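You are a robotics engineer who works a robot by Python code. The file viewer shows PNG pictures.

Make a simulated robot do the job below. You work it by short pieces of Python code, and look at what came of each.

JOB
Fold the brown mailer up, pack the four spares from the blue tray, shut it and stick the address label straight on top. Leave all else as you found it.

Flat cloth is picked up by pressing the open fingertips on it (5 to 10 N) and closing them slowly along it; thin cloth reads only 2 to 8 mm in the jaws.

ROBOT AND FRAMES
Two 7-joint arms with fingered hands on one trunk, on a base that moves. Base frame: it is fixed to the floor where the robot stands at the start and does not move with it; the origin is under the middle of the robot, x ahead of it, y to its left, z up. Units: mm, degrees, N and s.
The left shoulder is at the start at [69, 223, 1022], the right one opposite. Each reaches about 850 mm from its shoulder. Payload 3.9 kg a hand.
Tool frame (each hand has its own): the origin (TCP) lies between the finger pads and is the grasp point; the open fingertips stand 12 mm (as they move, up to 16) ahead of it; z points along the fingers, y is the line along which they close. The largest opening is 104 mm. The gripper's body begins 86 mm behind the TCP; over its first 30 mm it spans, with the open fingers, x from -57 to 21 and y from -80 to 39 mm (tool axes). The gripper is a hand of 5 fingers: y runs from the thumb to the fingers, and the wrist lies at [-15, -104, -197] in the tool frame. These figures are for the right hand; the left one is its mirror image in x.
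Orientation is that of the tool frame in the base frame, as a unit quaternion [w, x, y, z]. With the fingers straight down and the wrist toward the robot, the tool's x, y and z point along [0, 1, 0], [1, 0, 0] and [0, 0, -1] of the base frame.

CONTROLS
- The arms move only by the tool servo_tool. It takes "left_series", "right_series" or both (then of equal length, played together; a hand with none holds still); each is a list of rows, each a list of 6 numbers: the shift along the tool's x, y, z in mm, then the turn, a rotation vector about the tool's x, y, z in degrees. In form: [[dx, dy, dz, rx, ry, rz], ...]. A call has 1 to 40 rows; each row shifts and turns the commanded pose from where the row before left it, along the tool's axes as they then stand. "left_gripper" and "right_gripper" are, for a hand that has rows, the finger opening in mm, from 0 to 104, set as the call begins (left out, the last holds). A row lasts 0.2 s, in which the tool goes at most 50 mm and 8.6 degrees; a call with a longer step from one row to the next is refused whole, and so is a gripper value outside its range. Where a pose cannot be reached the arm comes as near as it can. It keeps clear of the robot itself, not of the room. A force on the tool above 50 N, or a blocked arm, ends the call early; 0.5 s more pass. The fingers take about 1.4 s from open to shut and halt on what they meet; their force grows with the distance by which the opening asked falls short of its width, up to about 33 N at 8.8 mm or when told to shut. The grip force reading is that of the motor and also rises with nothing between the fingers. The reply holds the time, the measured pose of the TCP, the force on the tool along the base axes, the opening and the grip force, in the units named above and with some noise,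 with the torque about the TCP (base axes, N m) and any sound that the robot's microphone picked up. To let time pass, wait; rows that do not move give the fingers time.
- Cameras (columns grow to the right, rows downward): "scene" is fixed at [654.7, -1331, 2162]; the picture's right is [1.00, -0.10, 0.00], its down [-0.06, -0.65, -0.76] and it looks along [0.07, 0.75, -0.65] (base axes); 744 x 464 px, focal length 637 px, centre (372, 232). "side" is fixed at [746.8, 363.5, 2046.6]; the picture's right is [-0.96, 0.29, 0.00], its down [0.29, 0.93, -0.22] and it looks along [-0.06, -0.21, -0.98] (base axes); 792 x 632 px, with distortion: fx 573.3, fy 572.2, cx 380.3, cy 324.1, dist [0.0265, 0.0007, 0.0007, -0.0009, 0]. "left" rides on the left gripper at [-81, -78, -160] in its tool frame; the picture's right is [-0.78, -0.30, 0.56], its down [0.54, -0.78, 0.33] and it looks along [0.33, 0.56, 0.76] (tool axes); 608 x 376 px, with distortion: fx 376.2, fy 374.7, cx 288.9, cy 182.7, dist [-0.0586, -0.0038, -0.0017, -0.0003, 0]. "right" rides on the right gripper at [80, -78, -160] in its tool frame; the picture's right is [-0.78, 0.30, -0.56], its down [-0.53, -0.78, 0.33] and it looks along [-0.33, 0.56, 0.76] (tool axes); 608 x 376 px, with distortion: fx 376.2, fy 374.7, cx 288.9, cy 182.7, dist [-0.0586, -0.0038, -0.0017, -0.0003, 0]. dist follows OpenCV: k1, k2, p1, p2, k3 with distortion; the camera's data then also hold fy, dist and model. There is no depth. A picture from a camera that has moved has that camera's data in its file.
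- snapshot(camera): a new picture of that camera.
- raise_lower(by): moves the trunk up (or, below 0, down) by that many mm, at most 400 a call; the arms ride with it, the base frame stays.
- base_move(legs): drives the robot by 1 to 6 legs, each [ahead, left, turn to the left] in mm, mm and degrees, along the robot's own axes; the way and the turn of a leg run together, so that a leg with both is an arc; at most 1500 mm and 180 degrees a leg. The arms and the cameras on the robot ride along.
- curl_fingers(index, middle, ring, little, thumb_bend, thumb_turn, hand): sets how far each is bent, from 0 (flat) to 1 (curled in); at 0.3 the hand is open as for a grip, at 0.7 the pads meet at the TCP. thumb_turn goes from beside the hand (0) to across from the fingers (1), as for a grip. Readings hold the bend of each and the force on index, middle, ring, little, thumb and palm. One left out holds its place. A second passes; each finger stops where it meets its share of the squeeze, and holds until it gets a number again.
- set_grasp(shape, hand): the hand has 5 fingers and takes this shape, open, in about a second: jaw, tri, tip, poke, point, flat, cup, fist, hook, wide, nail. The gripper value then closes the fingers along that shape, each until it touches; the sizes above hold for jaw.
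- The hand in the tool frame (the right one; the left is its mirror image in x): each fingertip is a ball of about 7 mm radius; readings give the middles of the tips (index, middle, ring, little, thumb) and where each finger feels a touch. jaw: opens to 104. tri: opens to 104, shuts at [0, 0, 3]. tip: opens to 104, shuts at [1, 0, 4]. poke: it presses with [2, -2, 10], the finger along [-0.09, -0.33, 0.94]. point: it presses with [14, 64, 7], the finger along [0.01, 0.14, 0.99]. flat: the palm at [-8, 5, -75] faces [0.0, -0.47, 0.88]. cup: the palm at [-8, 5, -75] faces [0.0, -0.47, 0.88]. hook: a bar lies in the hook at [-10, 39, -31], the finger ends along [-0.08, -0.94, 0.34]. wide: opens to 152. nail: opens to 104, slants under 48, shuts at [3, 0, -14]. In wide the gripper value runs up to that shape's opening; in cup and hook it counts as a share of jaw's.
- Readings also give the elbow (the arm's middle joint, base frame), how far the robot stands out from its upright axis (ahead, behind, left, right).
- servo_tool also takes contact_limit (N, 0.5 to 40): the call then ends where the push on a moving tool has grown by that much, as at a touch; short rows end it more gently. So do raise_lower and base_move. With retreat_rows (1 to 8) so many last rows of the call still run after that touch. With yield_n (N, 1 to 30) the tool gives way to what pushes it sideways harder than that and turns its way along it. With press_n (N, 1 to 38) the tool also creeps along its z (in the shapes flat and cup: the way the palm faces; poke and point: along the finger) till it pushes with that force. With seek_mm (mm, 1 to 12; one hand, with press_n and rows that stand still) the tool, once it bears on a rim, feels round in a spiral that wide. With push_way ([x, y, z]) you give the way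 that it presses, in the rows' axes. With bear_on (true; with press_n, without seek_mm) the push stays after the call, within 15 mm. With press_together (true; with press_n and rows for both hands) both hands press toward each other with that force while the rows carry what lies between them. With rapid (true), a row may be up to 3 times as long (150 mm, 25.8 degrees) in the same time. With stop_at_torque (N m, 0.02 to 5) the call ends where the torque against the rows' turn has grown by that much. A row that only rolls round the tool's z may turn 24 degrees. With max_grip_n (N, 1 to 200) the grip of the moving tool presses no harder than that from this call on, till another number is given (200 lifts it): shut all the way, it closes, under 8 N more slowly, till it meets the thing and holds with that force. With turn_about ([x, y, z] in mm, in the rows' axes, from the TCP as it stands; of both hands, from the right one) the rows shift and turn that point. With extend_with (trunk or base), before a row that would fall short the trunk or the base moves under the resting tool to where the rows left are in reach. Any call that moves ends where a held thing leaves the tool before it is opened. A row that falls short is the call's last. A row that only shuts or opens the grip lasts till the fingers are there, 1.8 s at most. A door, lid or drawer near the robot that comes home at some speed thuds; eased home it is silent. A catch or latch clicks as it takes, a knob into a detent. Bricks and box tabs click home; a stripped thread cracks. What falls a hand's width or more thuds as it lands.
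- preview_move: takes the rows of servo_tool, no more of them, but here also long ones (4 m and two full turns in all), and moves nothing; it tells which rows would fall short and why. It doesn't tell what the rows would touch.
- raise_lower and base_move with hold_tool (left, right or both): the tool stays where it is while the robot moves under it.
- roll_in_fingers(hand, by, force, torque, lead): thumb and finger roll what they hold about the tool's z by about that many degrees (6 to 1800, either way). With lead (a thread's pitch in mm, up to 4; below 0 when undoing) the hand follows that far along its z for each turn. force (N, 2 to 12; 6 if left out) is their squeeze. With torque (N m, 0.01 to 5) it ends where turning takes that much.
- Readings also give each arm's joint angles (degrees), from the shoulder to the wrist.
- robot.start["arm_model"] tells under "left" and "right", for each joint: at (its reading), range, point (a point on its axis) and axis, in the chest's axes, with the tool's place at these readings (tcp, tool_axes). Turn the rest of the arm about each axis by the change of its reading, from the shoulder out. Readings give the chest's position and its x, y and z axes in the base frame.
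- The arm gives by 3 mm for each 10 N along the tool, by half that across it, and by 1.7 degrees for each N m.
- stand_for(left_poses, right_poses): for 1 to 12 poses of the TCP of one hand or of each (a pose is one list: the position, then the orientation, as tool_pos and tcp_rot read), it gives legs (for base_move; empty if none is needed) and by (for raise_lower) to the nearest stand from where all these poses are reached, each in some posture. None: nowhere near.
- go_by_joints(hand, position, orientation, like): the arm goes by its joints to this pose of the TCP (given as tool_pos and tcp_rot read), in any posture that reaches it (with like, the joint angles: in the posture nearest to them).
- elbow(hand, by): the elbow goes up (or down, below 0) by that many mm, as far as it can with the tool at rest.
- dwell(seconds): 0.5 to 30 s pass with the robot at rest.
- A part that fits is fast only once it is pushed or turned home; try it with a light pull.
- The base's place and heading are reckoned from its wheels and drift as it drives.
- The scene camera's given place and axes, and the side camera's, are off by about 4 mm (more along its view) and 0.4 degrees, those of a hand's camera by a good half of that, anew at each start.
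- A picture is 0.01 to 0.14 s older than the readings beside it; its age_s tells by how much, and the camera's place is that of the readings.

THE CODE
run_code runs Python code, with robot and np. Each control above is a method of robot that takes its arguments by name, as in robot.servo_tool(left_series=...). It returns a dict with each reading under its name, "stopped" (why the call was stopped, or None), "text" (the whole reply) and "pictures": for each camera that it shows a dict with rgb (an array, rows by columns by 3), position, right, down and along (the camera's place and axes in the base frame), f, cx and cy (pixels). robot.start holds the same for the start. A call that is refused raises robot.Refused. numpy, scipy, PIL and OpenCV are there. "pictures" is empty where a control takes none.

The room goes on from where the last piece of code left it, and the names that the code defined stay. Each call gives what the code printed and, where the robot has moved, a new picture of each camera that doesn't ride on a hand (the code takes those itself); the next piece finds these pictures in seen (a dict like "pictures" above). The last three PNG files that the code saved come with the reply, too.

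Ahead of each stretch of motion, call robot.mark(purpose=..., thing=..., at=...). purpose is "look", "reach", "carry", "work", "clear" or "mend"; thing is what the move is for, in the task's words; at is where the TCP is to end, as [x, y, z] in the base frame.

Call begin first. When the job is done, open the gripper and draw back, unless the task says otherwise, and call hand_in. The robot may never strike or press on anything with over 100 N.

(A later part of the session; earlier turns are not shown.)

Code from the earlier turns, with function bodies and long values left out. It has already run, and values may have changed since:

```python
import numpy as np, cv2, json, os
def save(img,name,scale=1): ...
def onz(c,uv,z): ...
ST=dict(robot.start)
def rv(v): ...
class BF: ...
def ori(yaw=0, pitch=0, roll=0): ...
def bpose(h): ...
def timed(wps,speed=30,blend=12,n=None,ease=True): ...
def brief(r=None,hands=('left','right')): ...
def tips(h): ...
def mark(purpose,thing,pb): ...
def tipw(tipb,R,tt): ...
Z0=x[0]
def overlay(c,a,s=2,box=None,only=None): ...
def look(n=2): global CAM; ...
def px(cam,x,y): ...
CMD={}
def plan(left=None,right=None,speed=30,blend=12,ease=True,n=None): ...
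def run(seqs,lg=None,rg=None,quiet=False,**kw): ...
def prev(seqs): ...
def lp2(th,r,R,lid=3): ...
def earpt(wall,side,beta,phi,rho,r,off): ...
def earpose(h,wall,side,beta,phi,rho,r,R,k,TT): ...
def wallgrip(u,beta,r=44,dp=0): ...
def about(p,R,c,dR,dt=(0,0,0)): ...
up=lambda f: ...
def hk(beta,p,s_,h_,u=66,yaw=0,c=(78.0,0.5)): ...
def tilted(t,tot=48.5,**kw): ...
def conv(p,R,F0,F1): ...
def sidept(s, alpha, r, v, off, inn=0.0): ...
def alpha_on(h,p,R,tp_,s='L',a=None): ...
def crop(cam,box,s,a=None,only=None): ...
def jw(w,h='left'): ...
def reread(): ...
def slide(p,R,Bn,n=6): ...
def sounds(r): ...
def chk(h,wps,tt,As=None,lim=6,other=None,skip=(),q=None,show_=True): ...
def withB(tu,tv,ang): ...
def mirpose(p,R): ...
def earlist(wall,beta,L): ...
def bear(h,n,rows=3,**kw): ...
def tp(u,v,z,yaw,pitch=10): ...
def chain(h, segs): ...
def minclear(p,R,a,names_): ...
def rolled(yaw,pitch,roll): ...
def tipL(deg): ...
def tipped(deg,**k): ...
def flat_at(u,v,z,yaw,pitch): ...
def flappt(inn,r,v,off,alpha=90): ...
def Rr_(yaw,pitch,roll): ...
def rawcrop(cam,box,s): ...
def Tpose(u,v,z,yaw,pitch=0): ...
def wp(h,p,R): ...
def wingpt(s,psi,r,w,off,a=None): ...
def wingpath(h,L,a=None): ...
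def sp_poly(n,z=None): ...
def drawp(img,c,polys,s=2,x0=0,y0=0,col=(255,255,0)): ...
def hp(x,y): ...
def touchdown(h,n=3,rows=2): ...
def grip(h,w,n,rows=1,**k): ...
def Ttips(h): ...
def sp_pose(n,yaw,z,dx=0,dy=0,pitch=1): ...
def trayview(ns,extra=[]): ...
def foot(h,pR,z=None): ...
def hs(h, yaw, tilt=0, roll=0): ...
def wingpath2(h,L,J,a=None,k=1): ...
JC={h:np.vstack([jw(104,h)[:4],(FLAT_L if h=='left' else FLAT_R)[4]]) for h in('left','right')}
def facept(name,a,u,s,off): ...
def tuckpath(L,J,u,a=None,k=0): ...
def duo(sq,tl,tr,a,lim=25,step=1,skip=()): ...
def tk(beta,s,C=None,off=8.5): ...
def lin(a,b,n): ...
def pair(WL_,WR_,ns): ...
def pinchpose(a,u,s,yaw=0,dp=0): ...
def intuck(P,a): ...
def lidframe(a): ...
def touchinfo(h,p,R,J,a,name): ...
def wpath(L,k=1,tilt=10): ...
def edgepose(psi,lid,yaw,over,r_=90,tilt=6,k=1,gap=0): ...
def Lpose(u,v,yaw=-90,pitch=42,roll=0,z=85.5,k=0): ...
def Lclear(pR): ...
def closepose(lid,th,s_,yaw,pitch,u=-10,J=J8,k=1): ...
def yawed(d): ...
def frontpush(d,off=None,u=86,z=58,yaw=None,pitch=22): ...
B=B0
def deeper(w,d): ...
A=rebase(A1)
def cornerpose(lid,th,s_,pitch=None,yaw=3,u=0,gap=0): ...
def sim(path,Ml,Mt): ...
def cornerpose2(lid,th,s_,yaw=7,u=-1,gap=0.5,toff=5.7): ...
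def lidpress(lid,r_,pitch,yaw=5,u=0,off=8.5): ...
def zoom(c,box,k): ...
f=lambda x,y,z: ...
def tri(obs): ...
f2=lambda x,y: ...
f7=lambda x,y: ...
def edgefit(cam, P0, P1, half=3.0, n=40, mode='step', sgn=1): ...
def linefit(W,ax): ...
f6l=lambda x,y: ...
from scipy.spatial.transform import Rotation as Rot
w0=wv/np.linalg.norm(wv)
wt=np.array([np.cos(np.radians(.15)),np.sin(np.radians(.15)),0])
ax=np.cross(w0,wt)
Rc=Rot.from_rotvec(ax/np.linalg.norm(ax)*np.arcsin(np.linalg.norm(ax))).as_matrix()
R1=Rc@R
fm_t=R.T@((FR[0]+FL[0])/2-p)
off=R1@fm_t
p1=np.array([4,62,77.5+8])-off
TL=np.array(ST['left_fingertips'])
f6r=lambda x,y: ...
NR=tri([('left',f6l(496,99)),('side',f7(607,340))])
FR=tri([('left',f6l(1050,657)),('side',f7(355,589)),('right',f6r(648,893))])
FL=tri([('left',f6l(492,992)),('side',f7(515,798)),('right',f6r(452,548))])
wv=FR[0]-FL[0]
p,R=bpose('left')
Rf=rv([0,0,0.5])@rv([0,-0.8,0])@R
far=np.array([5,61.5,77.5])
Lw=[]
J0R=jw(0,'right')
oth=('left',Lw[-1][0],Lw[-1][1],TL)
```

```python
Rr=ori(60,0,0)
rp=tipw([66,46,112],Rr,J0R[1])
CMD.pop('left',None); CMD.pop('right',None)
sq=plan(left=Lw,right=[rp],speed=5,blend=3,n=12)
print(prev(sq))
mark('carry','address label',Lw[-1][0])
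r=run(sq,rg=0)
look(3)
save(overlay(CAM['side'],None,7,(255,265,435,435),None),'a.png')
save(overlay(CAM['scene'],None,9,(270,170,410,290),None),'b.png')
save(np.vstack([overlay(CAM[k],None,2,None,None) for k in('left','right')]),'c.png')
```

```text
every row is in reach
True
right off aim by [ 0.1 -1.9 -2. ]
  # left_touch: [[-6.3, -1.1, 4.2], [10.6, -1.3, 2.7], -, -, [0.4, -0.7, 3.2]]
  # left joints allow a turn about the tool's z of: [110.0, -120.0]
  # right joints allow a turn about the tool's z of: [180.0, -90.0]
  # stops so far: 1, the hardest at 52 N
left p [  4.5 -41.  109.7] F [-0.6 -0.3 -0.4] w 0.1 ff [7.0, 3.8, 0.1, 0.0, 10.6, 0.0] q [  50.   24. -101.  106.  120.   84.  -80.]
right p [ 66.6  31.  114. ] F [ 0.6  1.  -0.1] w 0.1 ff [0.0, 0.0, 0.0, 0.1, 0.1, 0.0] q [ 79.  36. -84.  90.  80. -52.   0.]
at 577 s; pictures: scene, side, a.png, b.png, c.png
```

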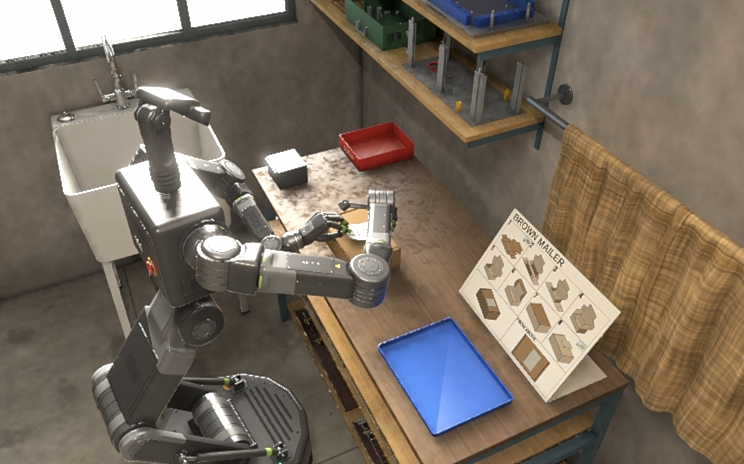

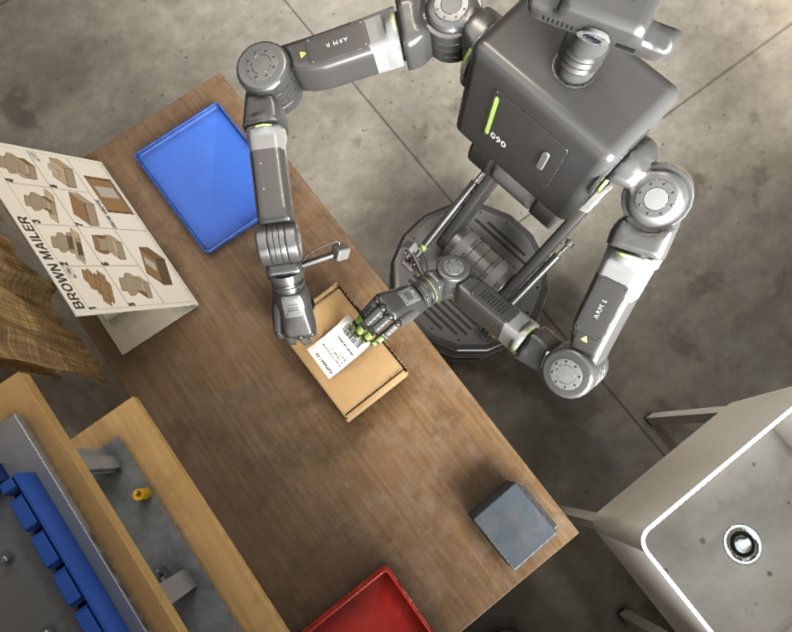

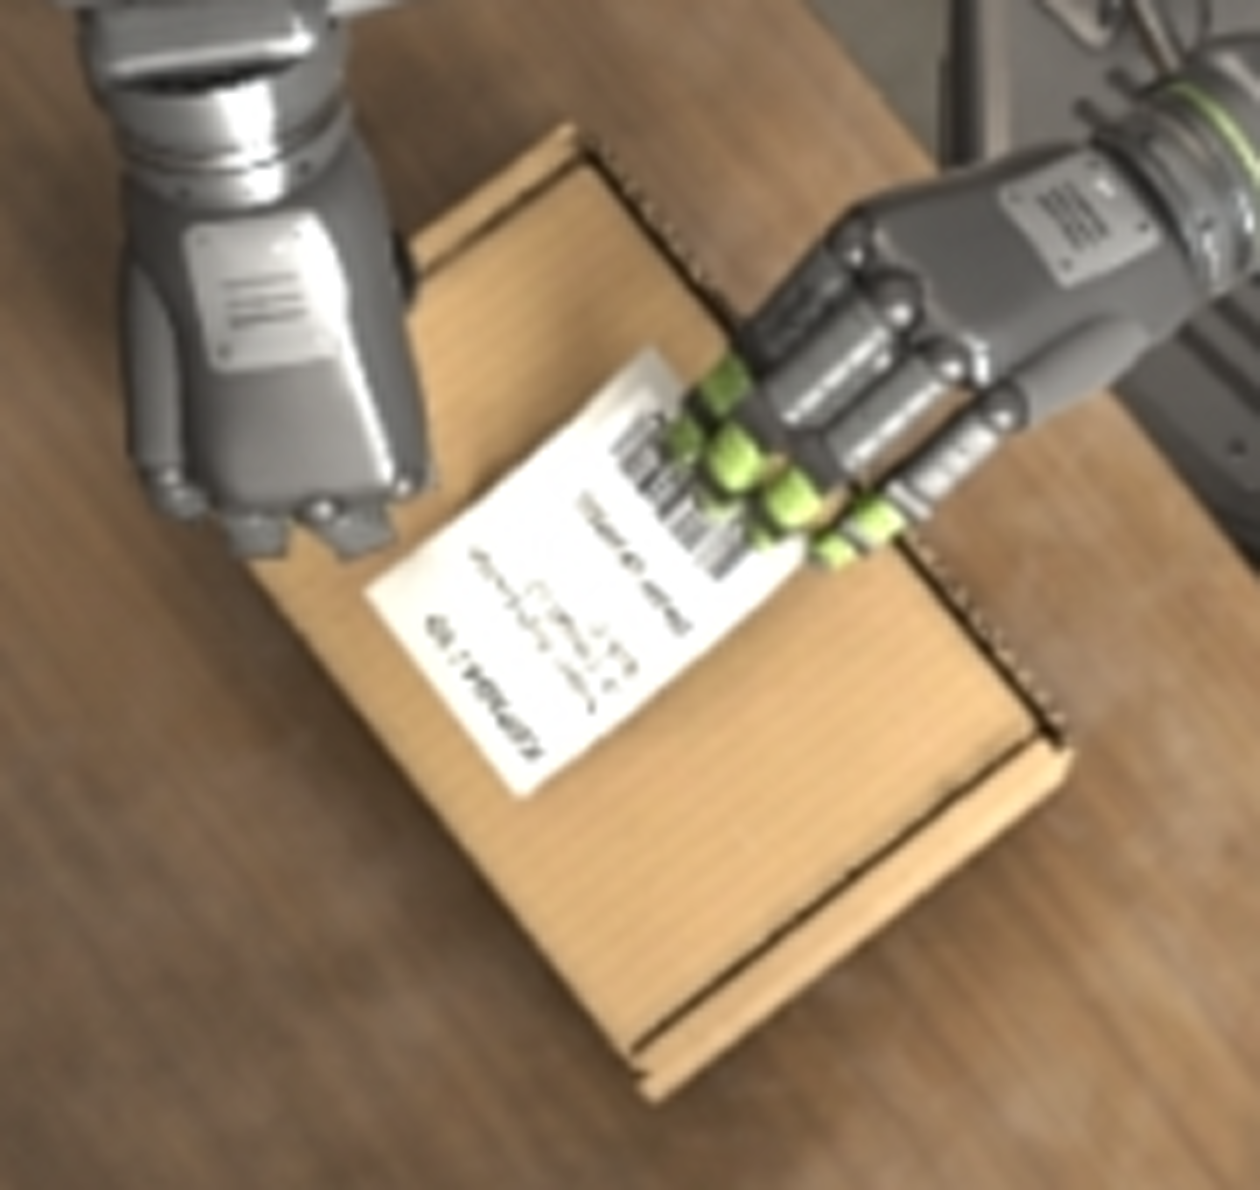

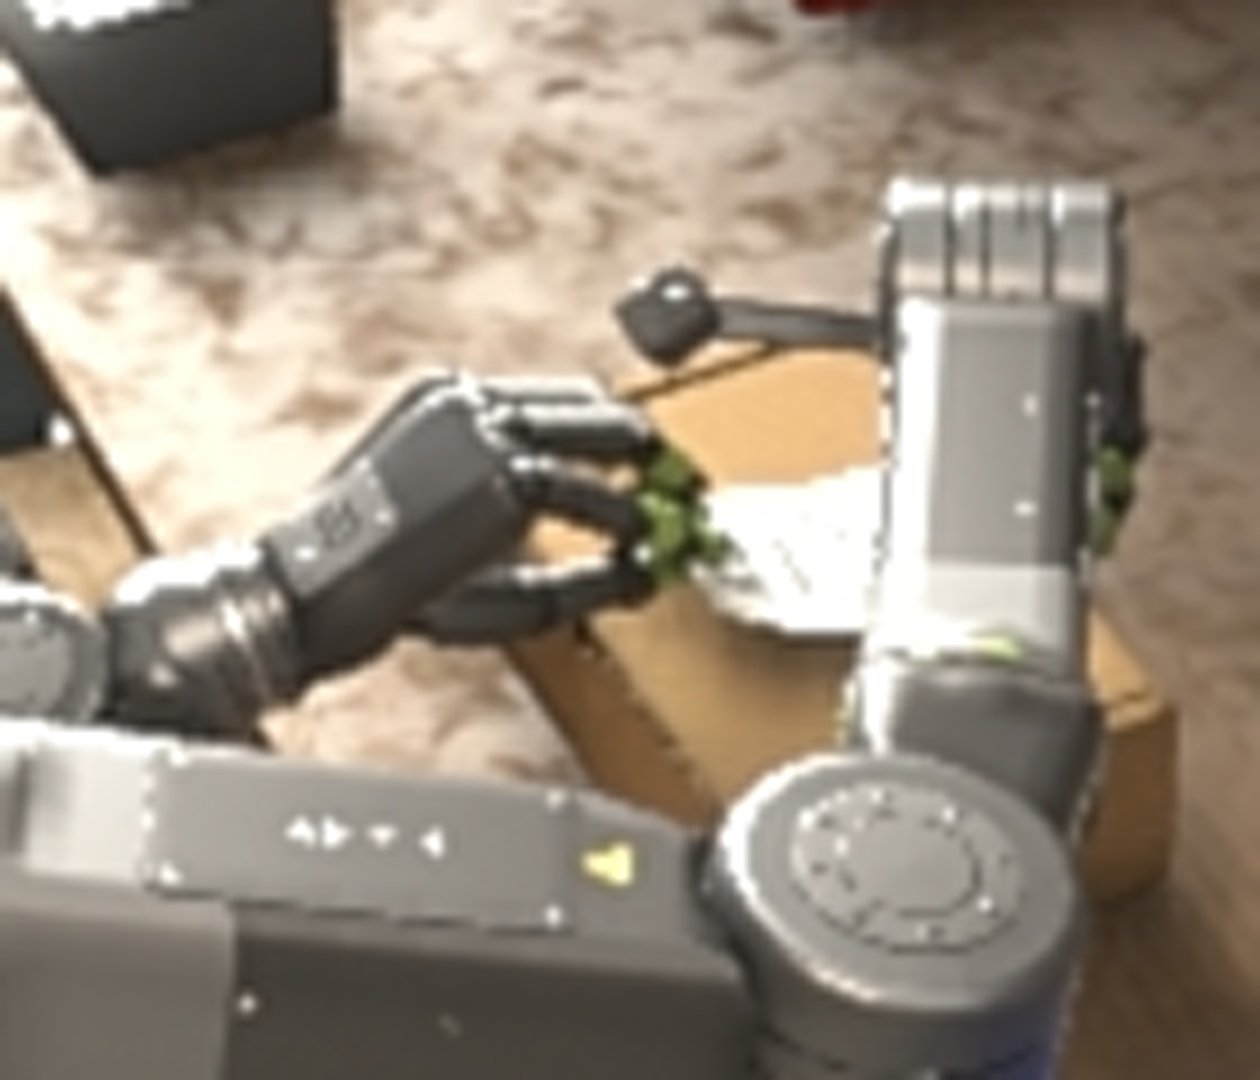

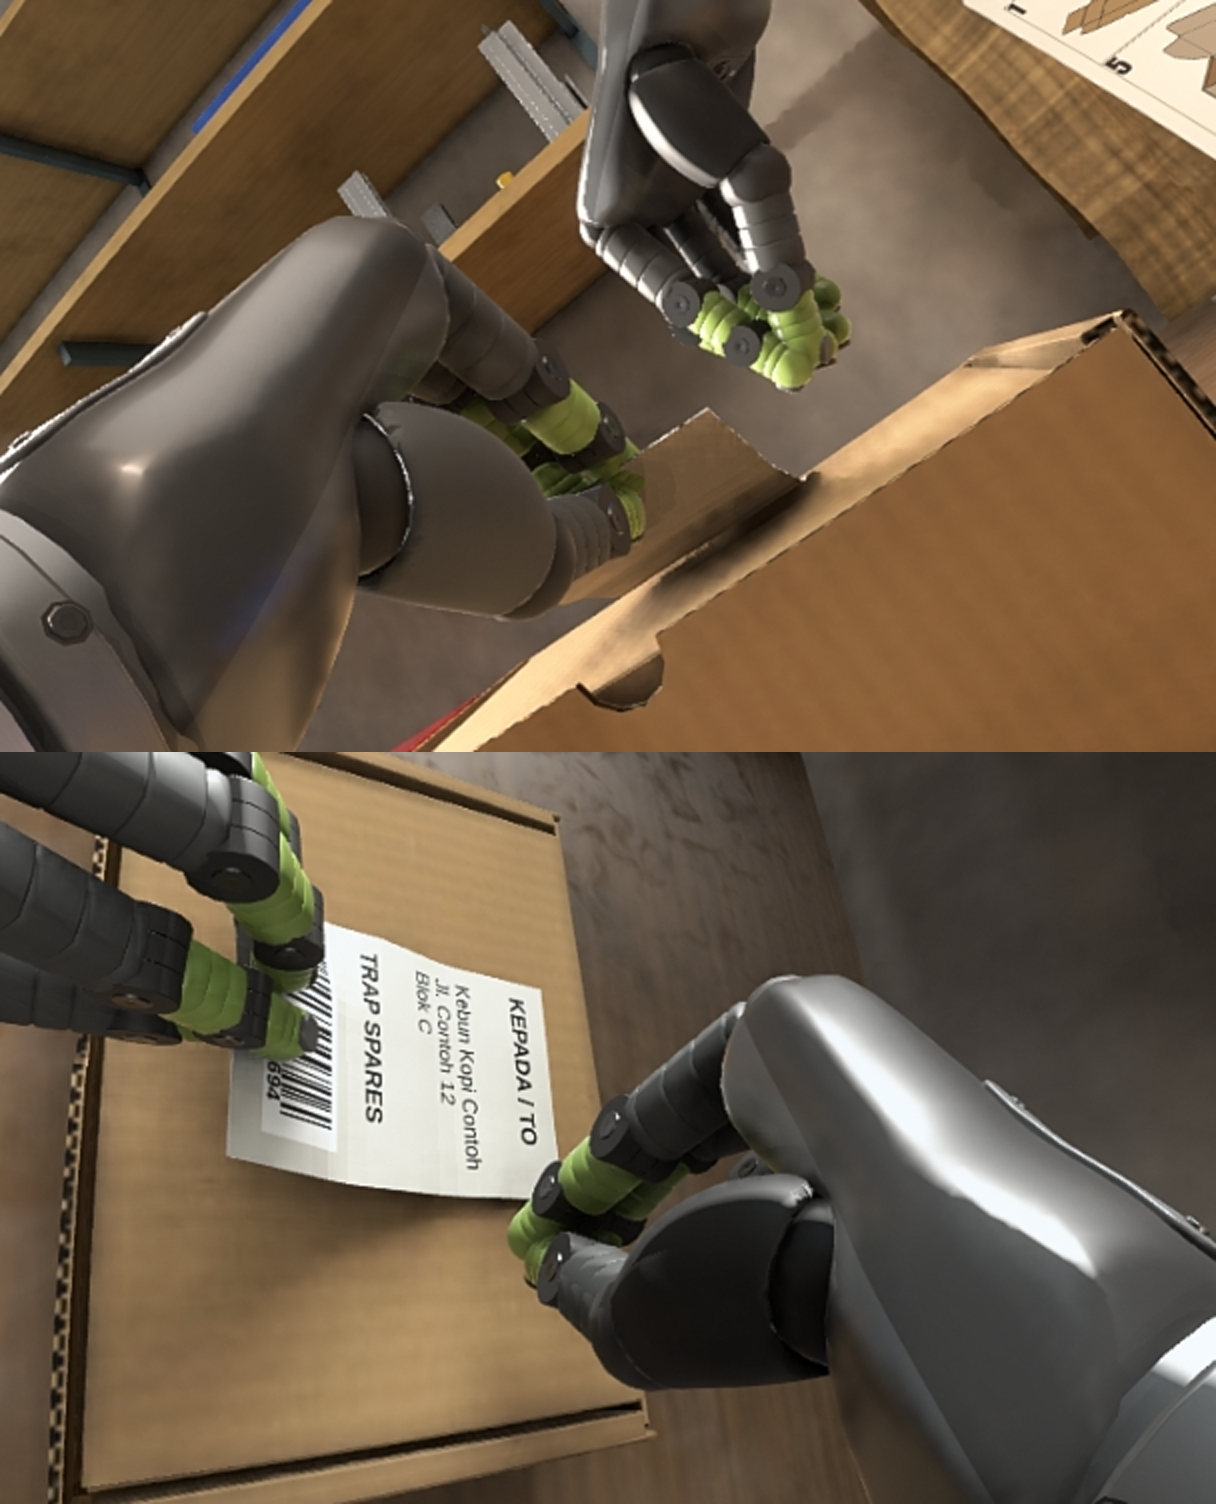

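```python
a_=B.l(onz(CAM['side'],[f7(364,593),f7(522,801)],Z0+78)); print(a_)
print('far edge',linefit(edgefit('side',a_[0]+[-4,0,0],a_[1]+[4,0,0],half=2),0))
Y=[px('right',*xy) for xy in((541,989),(557,1160),(557,818),(600,1105))]
print(B.l(onz(CAM['right'],Y,Z0+78)))
for xy in ((450,1197),(520,1199),(330,1184),(227,1157),(450,965),(385,938)):
    print(xy,B.l(onz(CAM['right'],[px('right',*xy)],Z0+78)).round(1))
save(overlay(CAM['right'],None,6,(105,70,305,240),None),'c.png')
```

```text
[[ 42.3  59.   78. ]
 [-34.2  59.2  78. ]]
far edge ang -0.59 off 59.5 sd 0.07
[[ -33.8   59.7   78. ]
 [  28.9   57.3   78. ]
 [-115.3   78.1   78. ]
 [   8.    78.1   78. ]]
(450, 1197) [[41.9 18.6 78. ]]
(520, 1199) [[42.1 41.9 78. ]]
(330, 1184) [[ 39.1 -15.8  78. ]]
(227, 1157) [[ 33.  -41.4  78. ]]
(450, 965) [[-35.9  25.   78. ]]
(385, 938) [[-40.8   3.2  78. ]]
at 577 s; pictures: c.png
```

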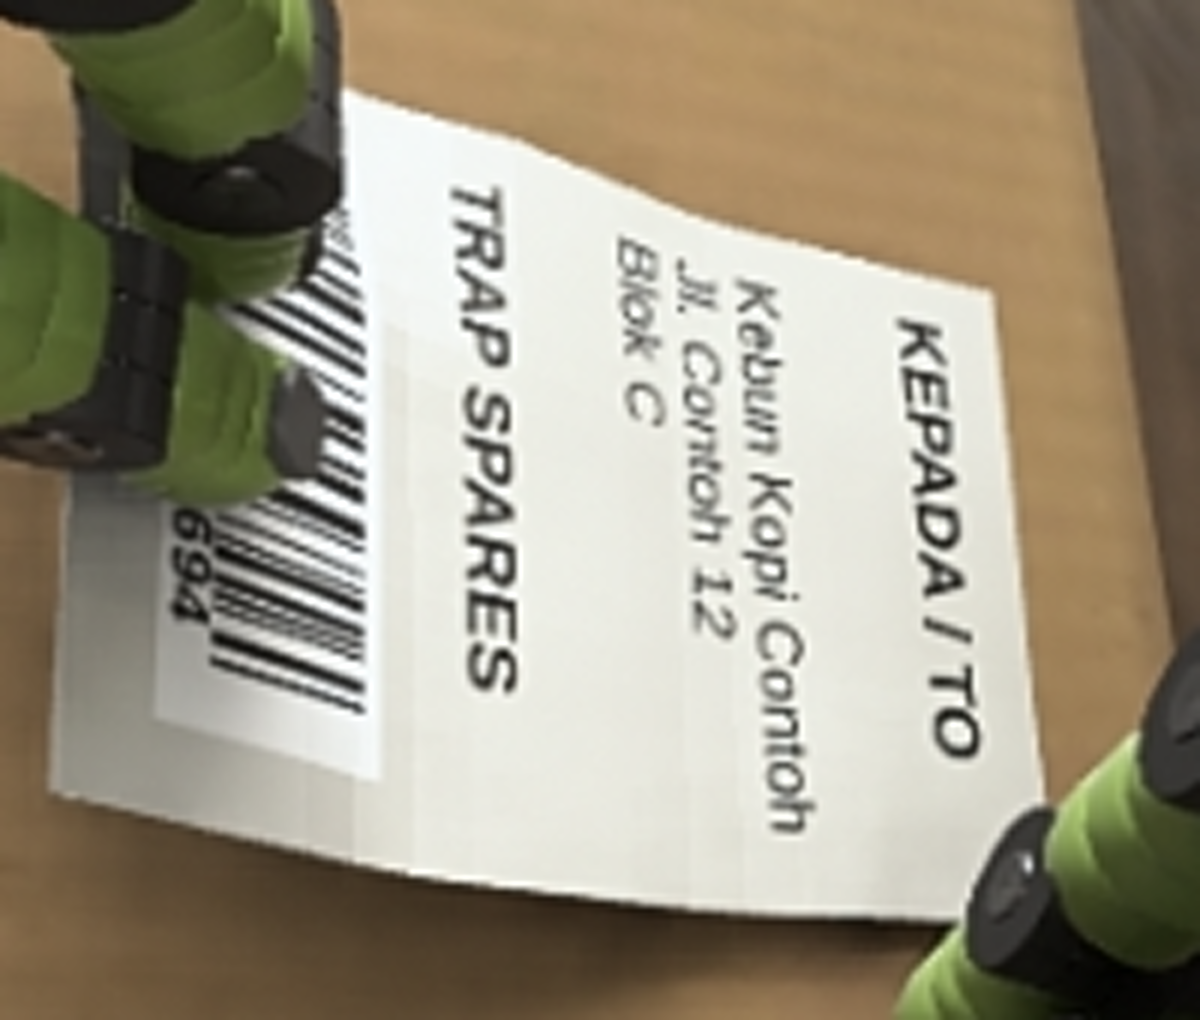

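```python
CMD.pop('right',None)
wps=[(np.array([8,33,108.]),Rr),(np.array([5,33,93.]),Rr)]
mark('work','address label',np.array([5,33,88.]))
r=run(plan(right=wps,speed=16,blend=10))
r=bear('right',8,rows=5); brief(r)
print(tips('right').round(1))
look(2)
save(overlay(CAM['side'],None,7,(255,265,435,435),None),'a.png')
save(np.vstack([overlay(CAM[k],None,2,None,None) for k in('left','right')]),'c.png')
```

```text
right off aim by [-1.  -2.   1.1]
  # left_touch: [[-5.6, -1.4, 4.9], [11.2, -0.8, 2.9], -, -, [0.4, -0.5, 3.0]]
  # right joints allow a turn about the tool's z of: [150.0, -80.0]
  # stops so far: 1, the hardest at 52 N
right p [ 4.  31.  94.1] F [ 0.6 -0.4  0.3] w 0.1 ff [0.1, 0.0, 0.1, 0.1, 0.0, 0.0] q [ 78.  26. -86.  83.  75. -50.   5.]
  # left_mean force: [0.12, 0.15, -0.07]
  # left_touch: [[-7.1, 0.0, 4.1], [10.5, -1.9, 3.3], -, -, [0.4, -1.4, 2.8]]
  # right_mean force: [-0.31, -0.42, 3.83]
  # right joints allow a turn about the tool's z of: [150.0, -70.0]
  # stops so far: 1, the hardest at 52 N
left p [  4.1 -41.8 108.7] F [-0.4  0.1 -0.4] w 0.1 ff [7.8, 2.8, 0.0, 0.1, 10.4, 0.1] q [  50.   24. -101.  106.  120.   84.  -80.]
right p [ 3.2 31.6 89.1] F [ 1.2 -1.   7.8] w 0.1 ff [0.1, 0.1, 0.1, 0.1, 0.0, 0.0] q [ 77.  26. -86.  83.  75. -49.   5.]
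[[ -3.4  27.1  85.3]
 [  5.4  37.5  86.2]
 [ 13.3  58.8  88.7]
 [ 19.6  71.9 101.6]
 [  3.3  31.   87.8]]
at 580 s; pictures: scene, side, a.png, c.png
```

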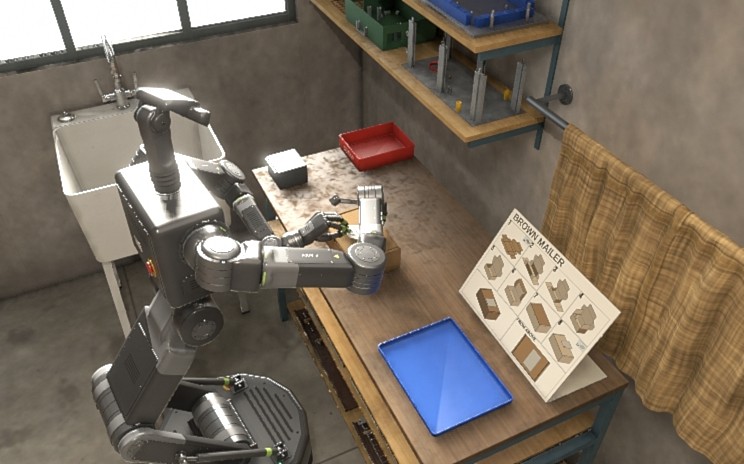

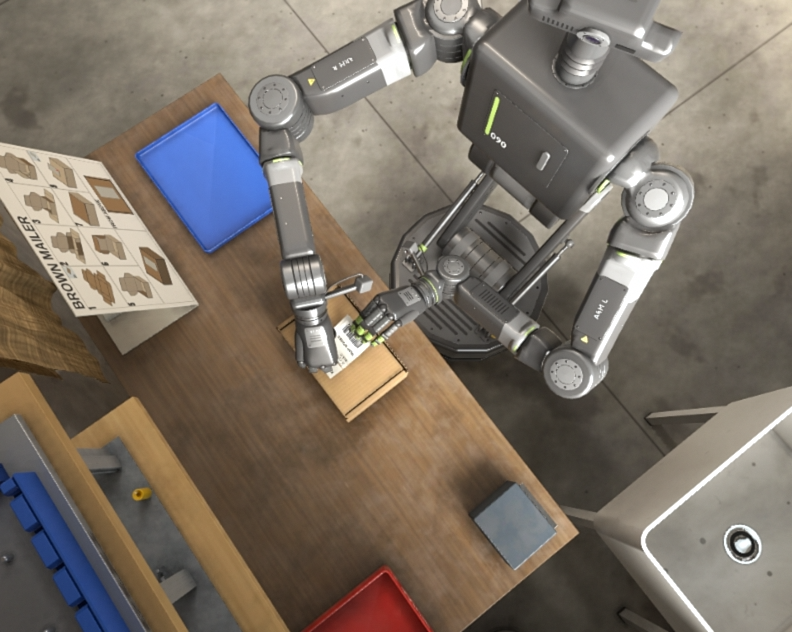

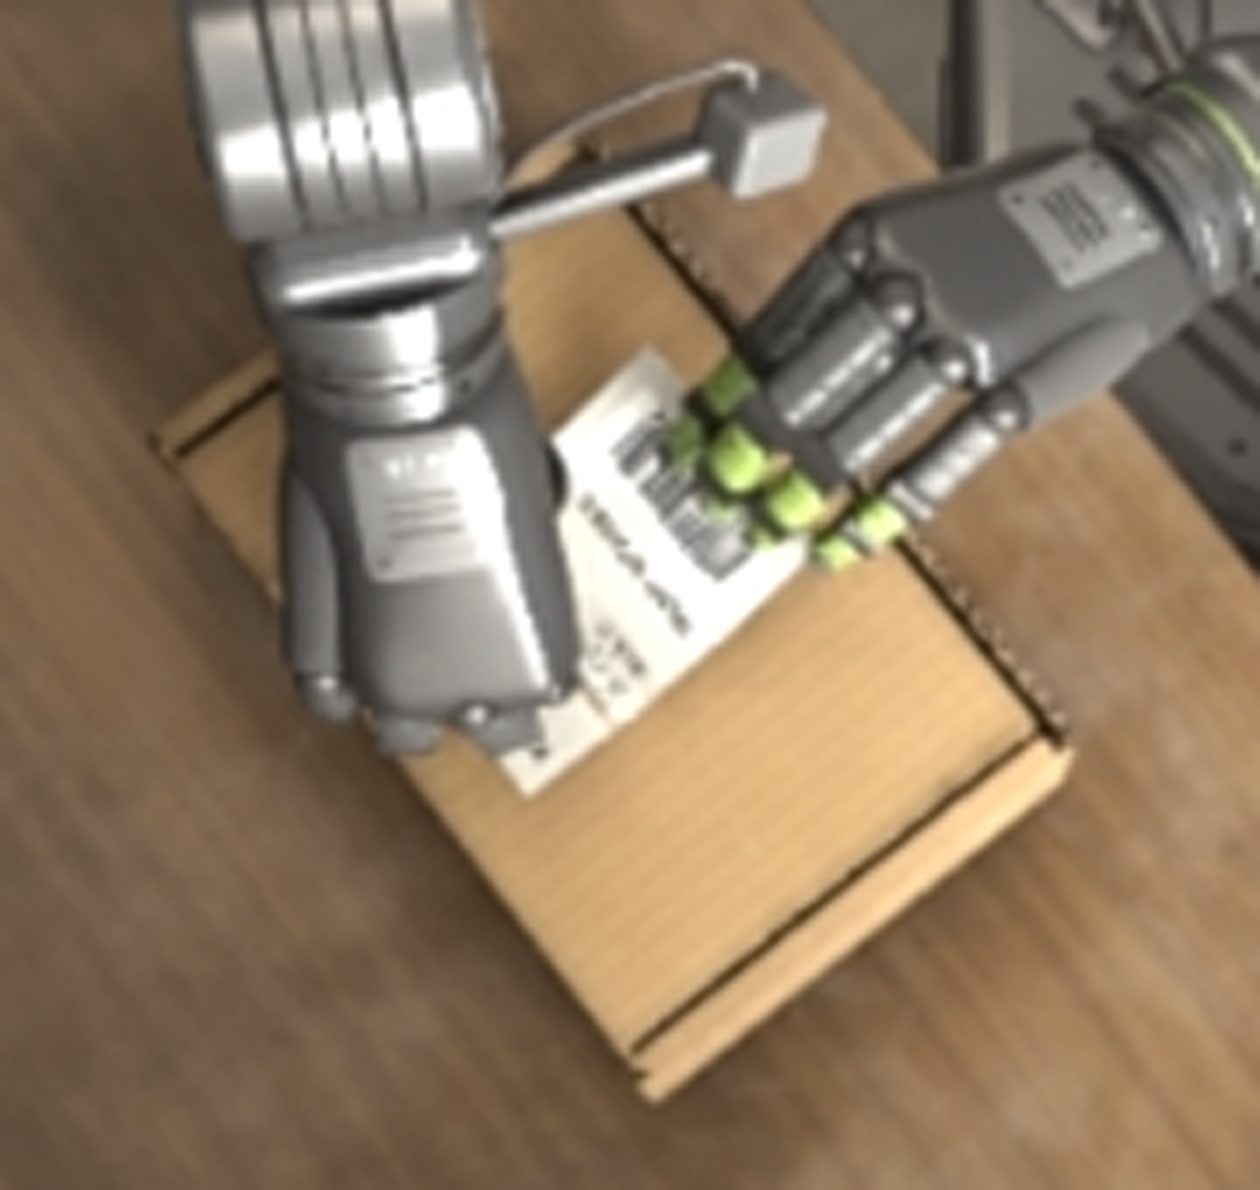

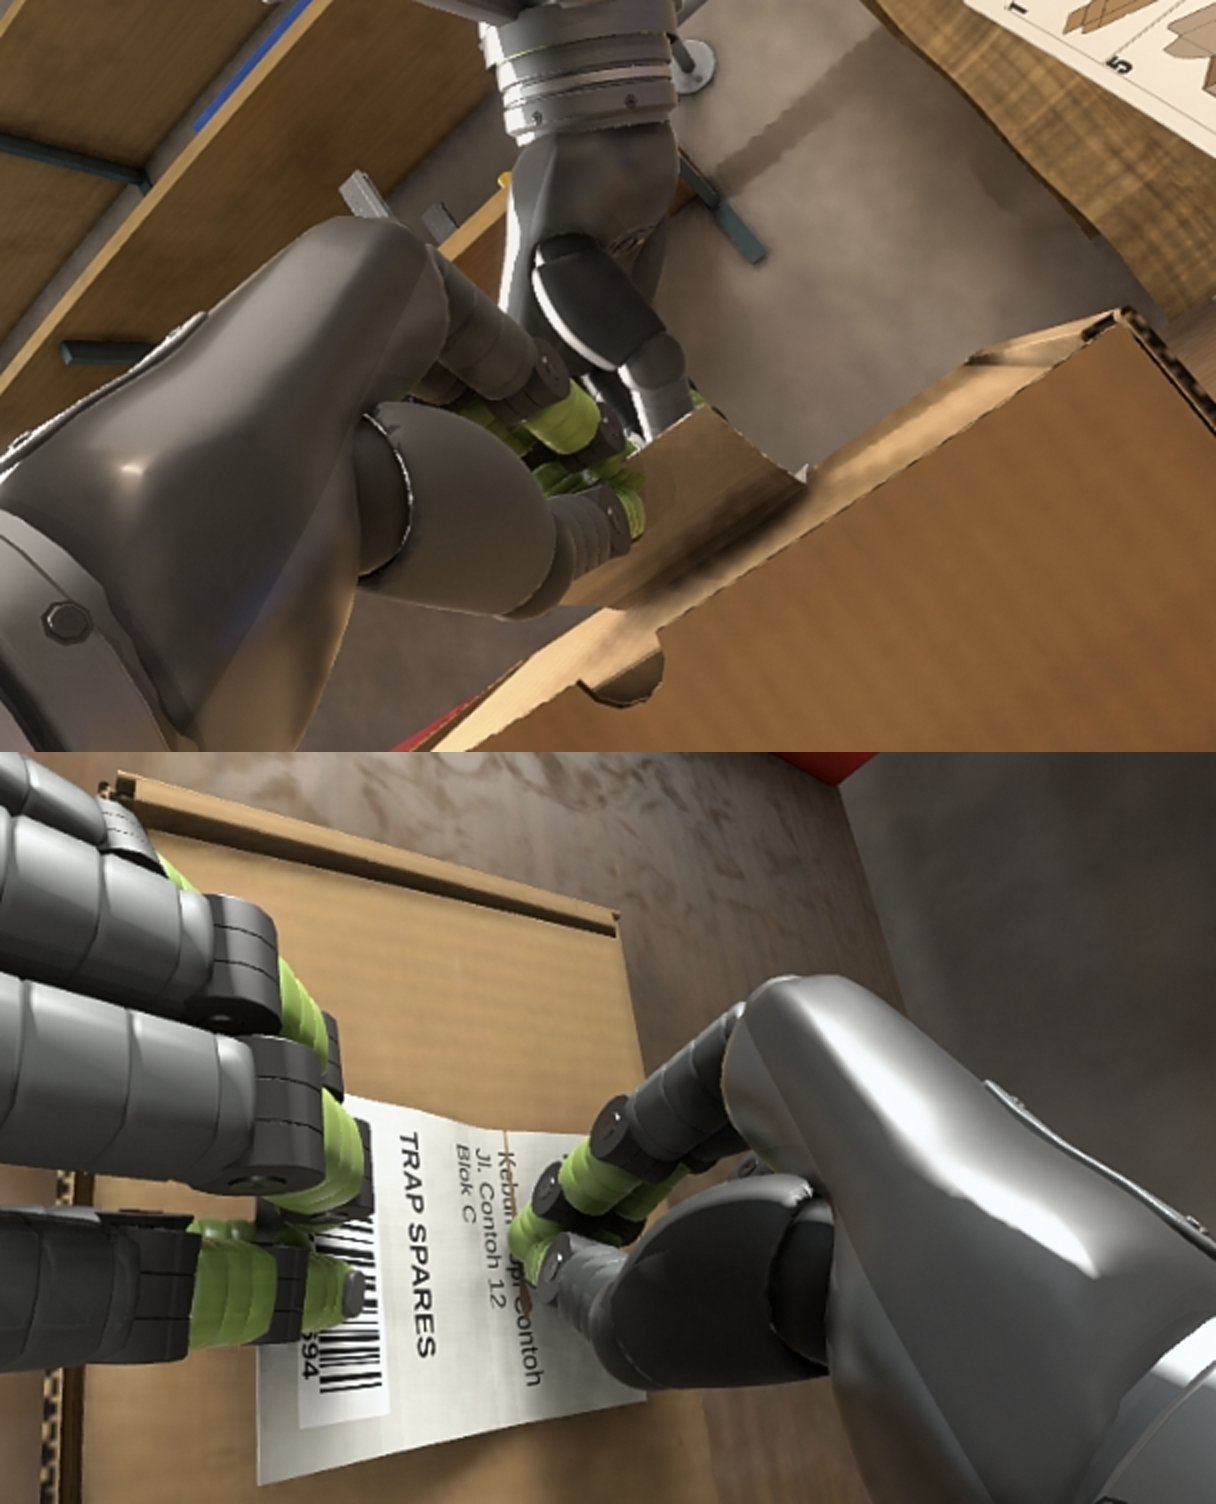

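```python
CMD.pop('left',None)
p,R=bpose('left')
wps=[(p+[0,-30,4],R),(np.array([-40,-105,135.]),ori(-3,62)),(np.array([-190,-110,165.]),ori(-15,52))]
J12=jw(13,'left'); print(J12)
seq=[(p+[0,0,0.7],R),(p+[0,0,1.5],R)]
s1=timed([(p+[0,0,1.5],R),wps[0]],8,0)
s2=timed([wps[0],wps[1],wps[2]],30,25)
seq=seq+s1+s2
pr_,Rr_=bpose('right')
chk('left',seq[1::2]+[seq[-1]],J12,A,lim=12,other=('right',pr_,Rr_,np.array(ST['right_fingertips'])))
print(prev({'left':seq}))
```

```text
[[ -5.9  13.4   3.9]
 [ 11.1  14.6   4.2]
 [ 27.   13.7   0.3]
 [ 42.3  15.2 -11.9]
 [ -0.1 -13.4   2.7]]
0 [  4 -42 110] q [ 30  24 -77 106 109  65 -88] err 0 0 elb [-299 -387  117] {'thumb/front': 4, 'thumb_tip/front': 5, 'thumb/lid': 9, 'thumb_tip/lid': 9, 'thumb/tuck': 9, 'thumb_tip/tuck': 9}
1 [  4 -50 111] q [ 20  22 -66 107 104  57 -91] err 0 0 elb [-281 -429   91] {'thumb/front': 6, 'thumb_tip/front': 6, 'thumb_tip/lid': 12}
2 [  4 -64 112] q [ 14  20 -61 110 100  52 -94] err 0 0 elb [-270 -459   79] {'thumb_tip/front': 10}
3 [  4 -72 113] q [ 10  19 -58 111  98  50 -95] err 0 0 elb [-263 -476   74] {}
4 [-17 -87 123] q [  7  23 -55 117 103  48 -98] err 0 0 elb [-280 -496   77] {}
5 [ -61 -104  139] q [  7  34 -53 127 114  49 -99] err 0 0 elb [-335 -505  103] {}
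6 [-111 -107  149] q [ 12  50 -54 132 124  48 -91] err 0 0 elb [-408 -499  165] {}
7 [-162 -109  159] q [ 20  66 -57 134 128  43 -78] err 0 0 elb [-461 -504  246] {}
8 [-190 -110  165] q [ 24  74 -60 133 127  38 -68] err 0 0 elb [-478 -512  290] {}
9 [-190 -110  165] q [ 27  75 -63 133 127  39 -67] err 0 0 elb [-479 -509  294] {}
every row is in reach
True
at 580 s; pictures: scene, side
```

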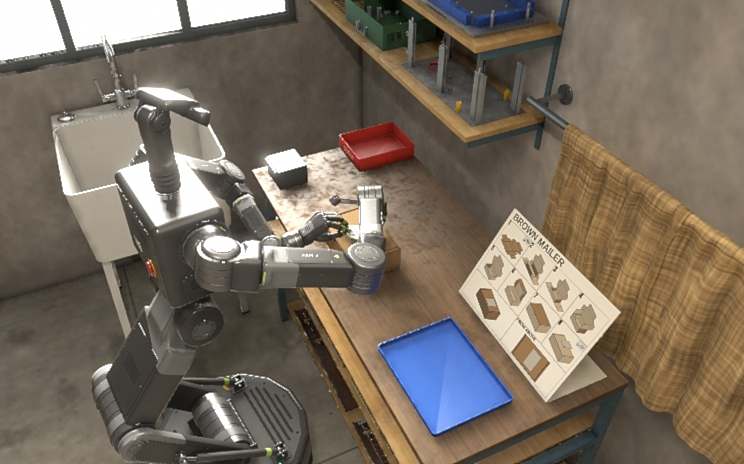

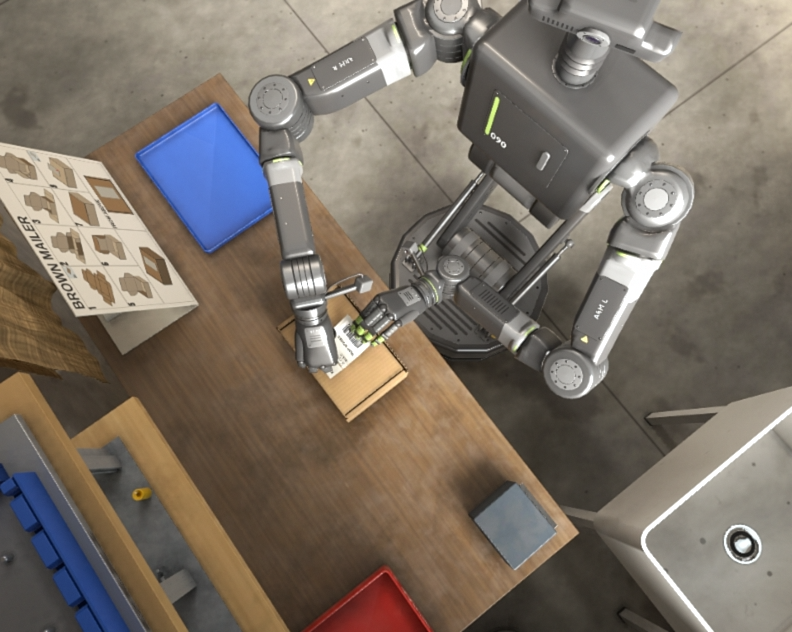

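```python
mark('clear','address label',wps[0][0])
r=run({'left':seq[:2]+s1},lg=13); brief(None,['right'])
look(2)
save(overlay(CAM['side'],None,7,(255,265,435,435),None),'a.png')
save(np.vstack([overlay(CAM[k],None,2,None,None) for k in('left','right')]),'c.png')
```

```text
left off aim by [-2.7  2.3 -1.1]
  # left_touch: [-, -, -, -, [1.6, -9.1, 2.3]]
  # left joints allow a turn about the tool's z of: [100.0, -120.0]
  # stops so far: 1, the hardest at 52 N
left p [  1.4 -69.5 111.6] F [-0.   3.2 -1.8] w 13.4 ff [0.0, 0.0, 0.1, 0.0, 0.4, 0.1] q [  49.   25. -103.  111.  118.   87.  -82.]
right p [ 1.7 30.9 88.5] F [ 0.8 -1.3  7.1] w 0.1 ff [0.0, 0.0, 0.1, 0.0, 0.0, 0.1] q [ 77.  26. -86.  83.  75. -49.   5.]
at 584 s; pictures: scene, side, a.png, c.png
```

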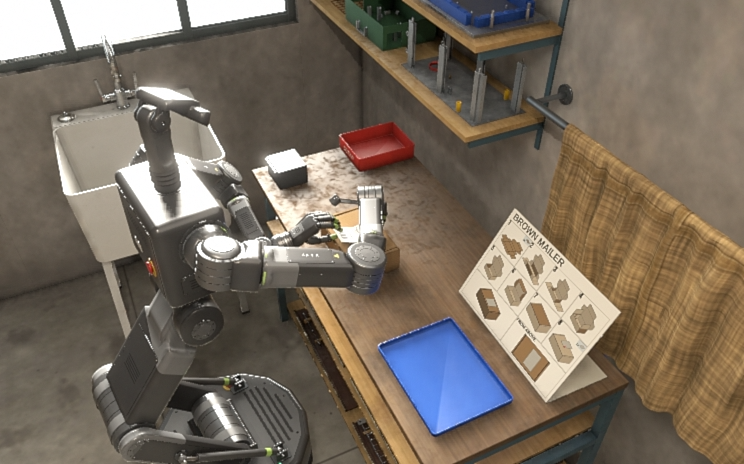

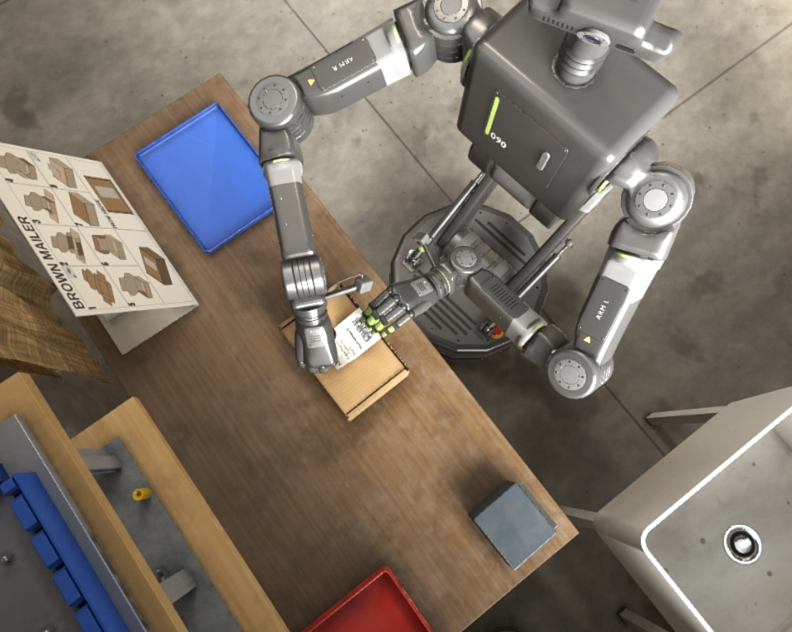

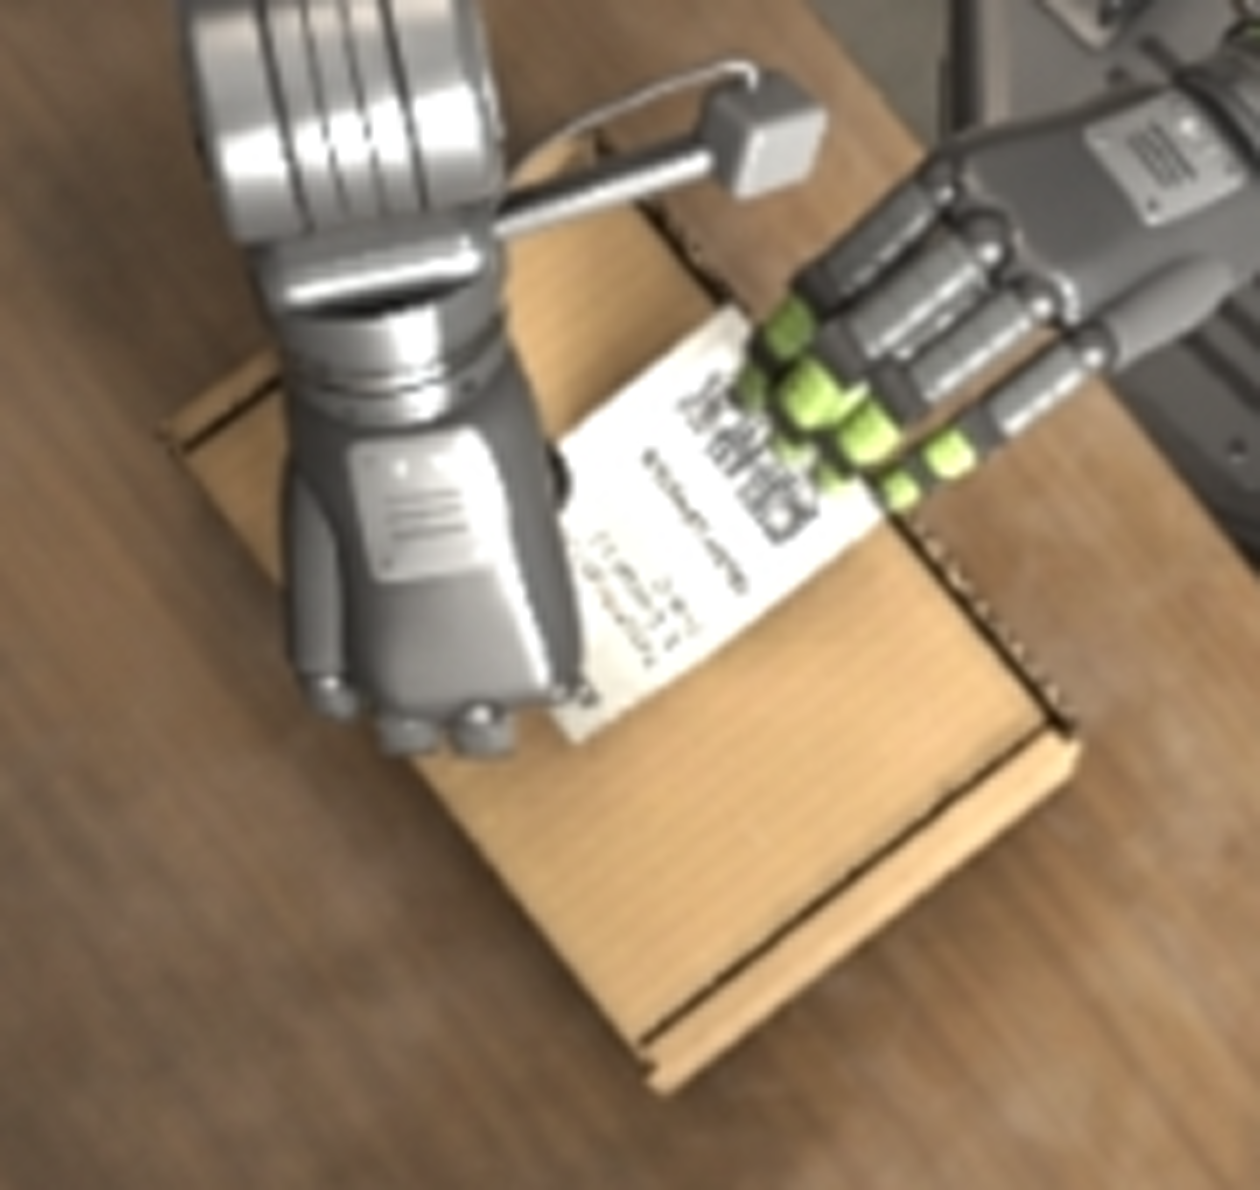

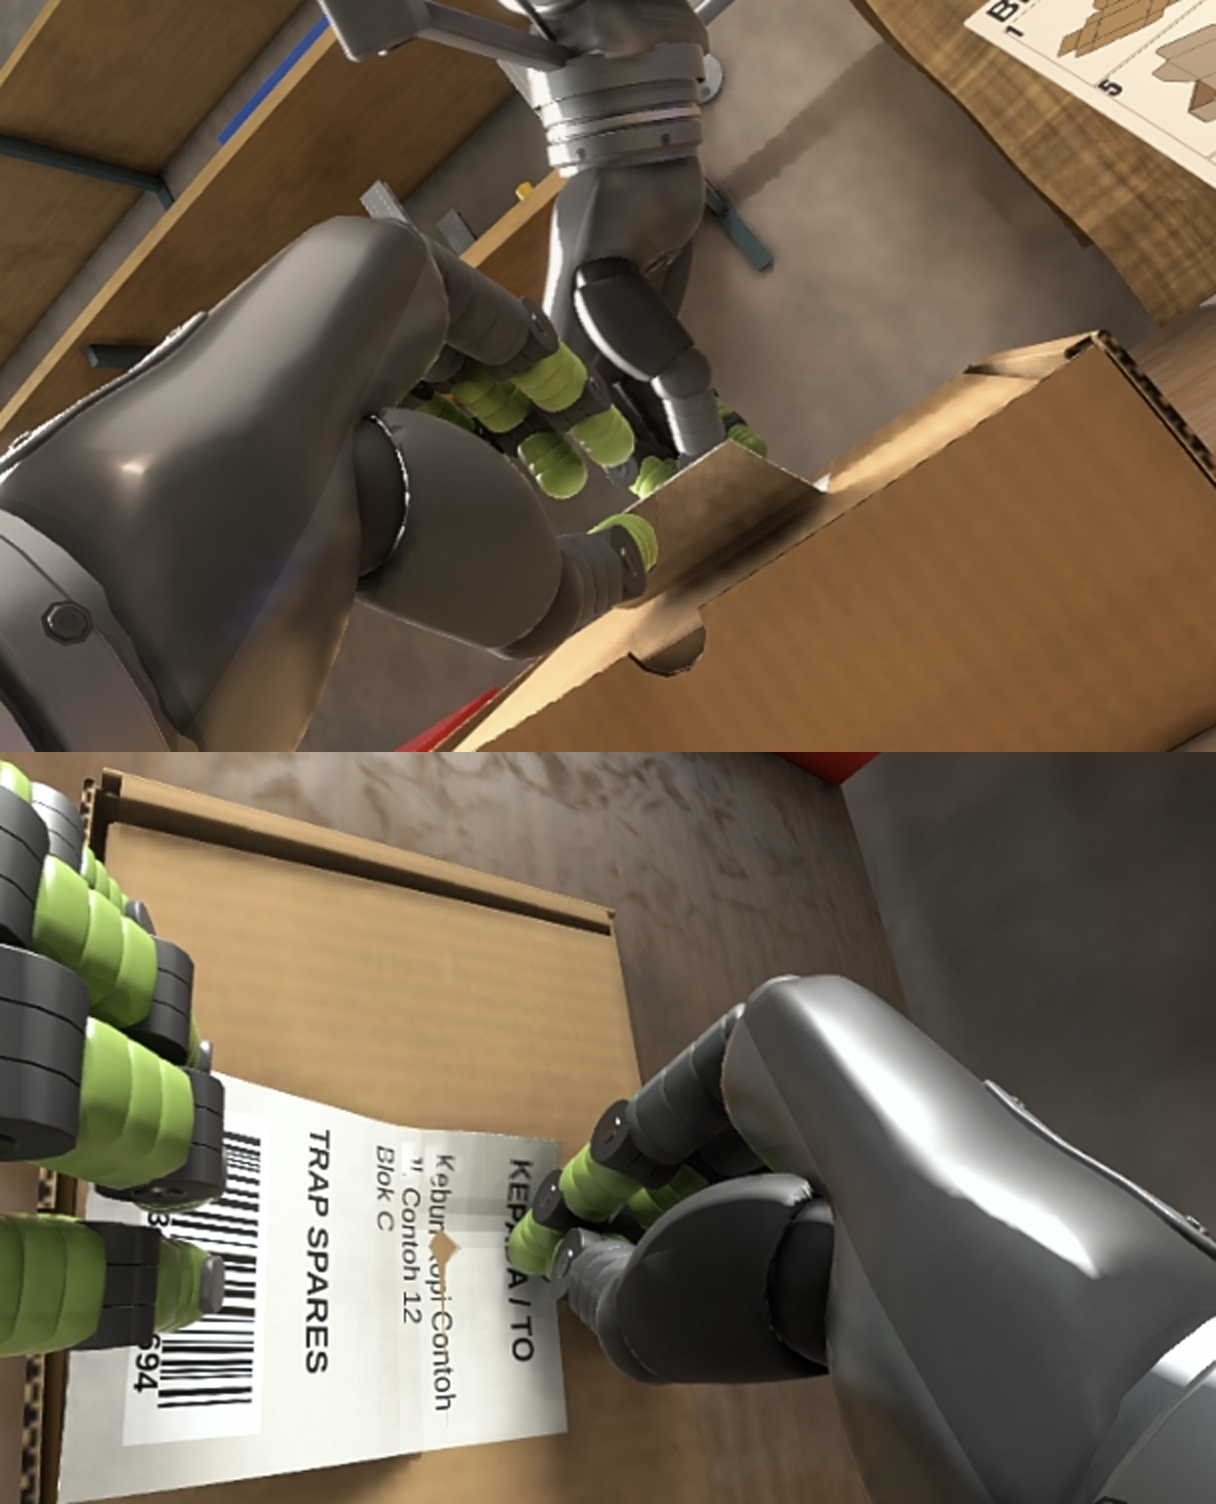

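```python
look(3)
save(overlay(CAM['right'],None,5,(15,150,305,376),None),'c.png')
save(overlay(CAM['left'],None,7,(270,190,450,330),None),'b.png')
save(overlay(CAM['scene'],None,14,(315,205,385,260),None),'a.png')
print(tips('left').round(1)); print(tips('right').round(1))
```

```text
[[  8.7 -60.6 121.3]
 [ -8.1 -60.  121.6]
 [-24.  -62.  126.3]
 [-39.7 -72.4 135. ]
 [ -0.7 -73.1  95.9]]
[[ -3.4  28.6  84.9]
 [  5.3  41.9  85.8]
 [ 11.8  58.1  88. ]
 [ 18.1  71.2 100.9]
 [  2.1  33.3  89. ]]
at 585 s; pictures: c.png, b.png, a.png
```

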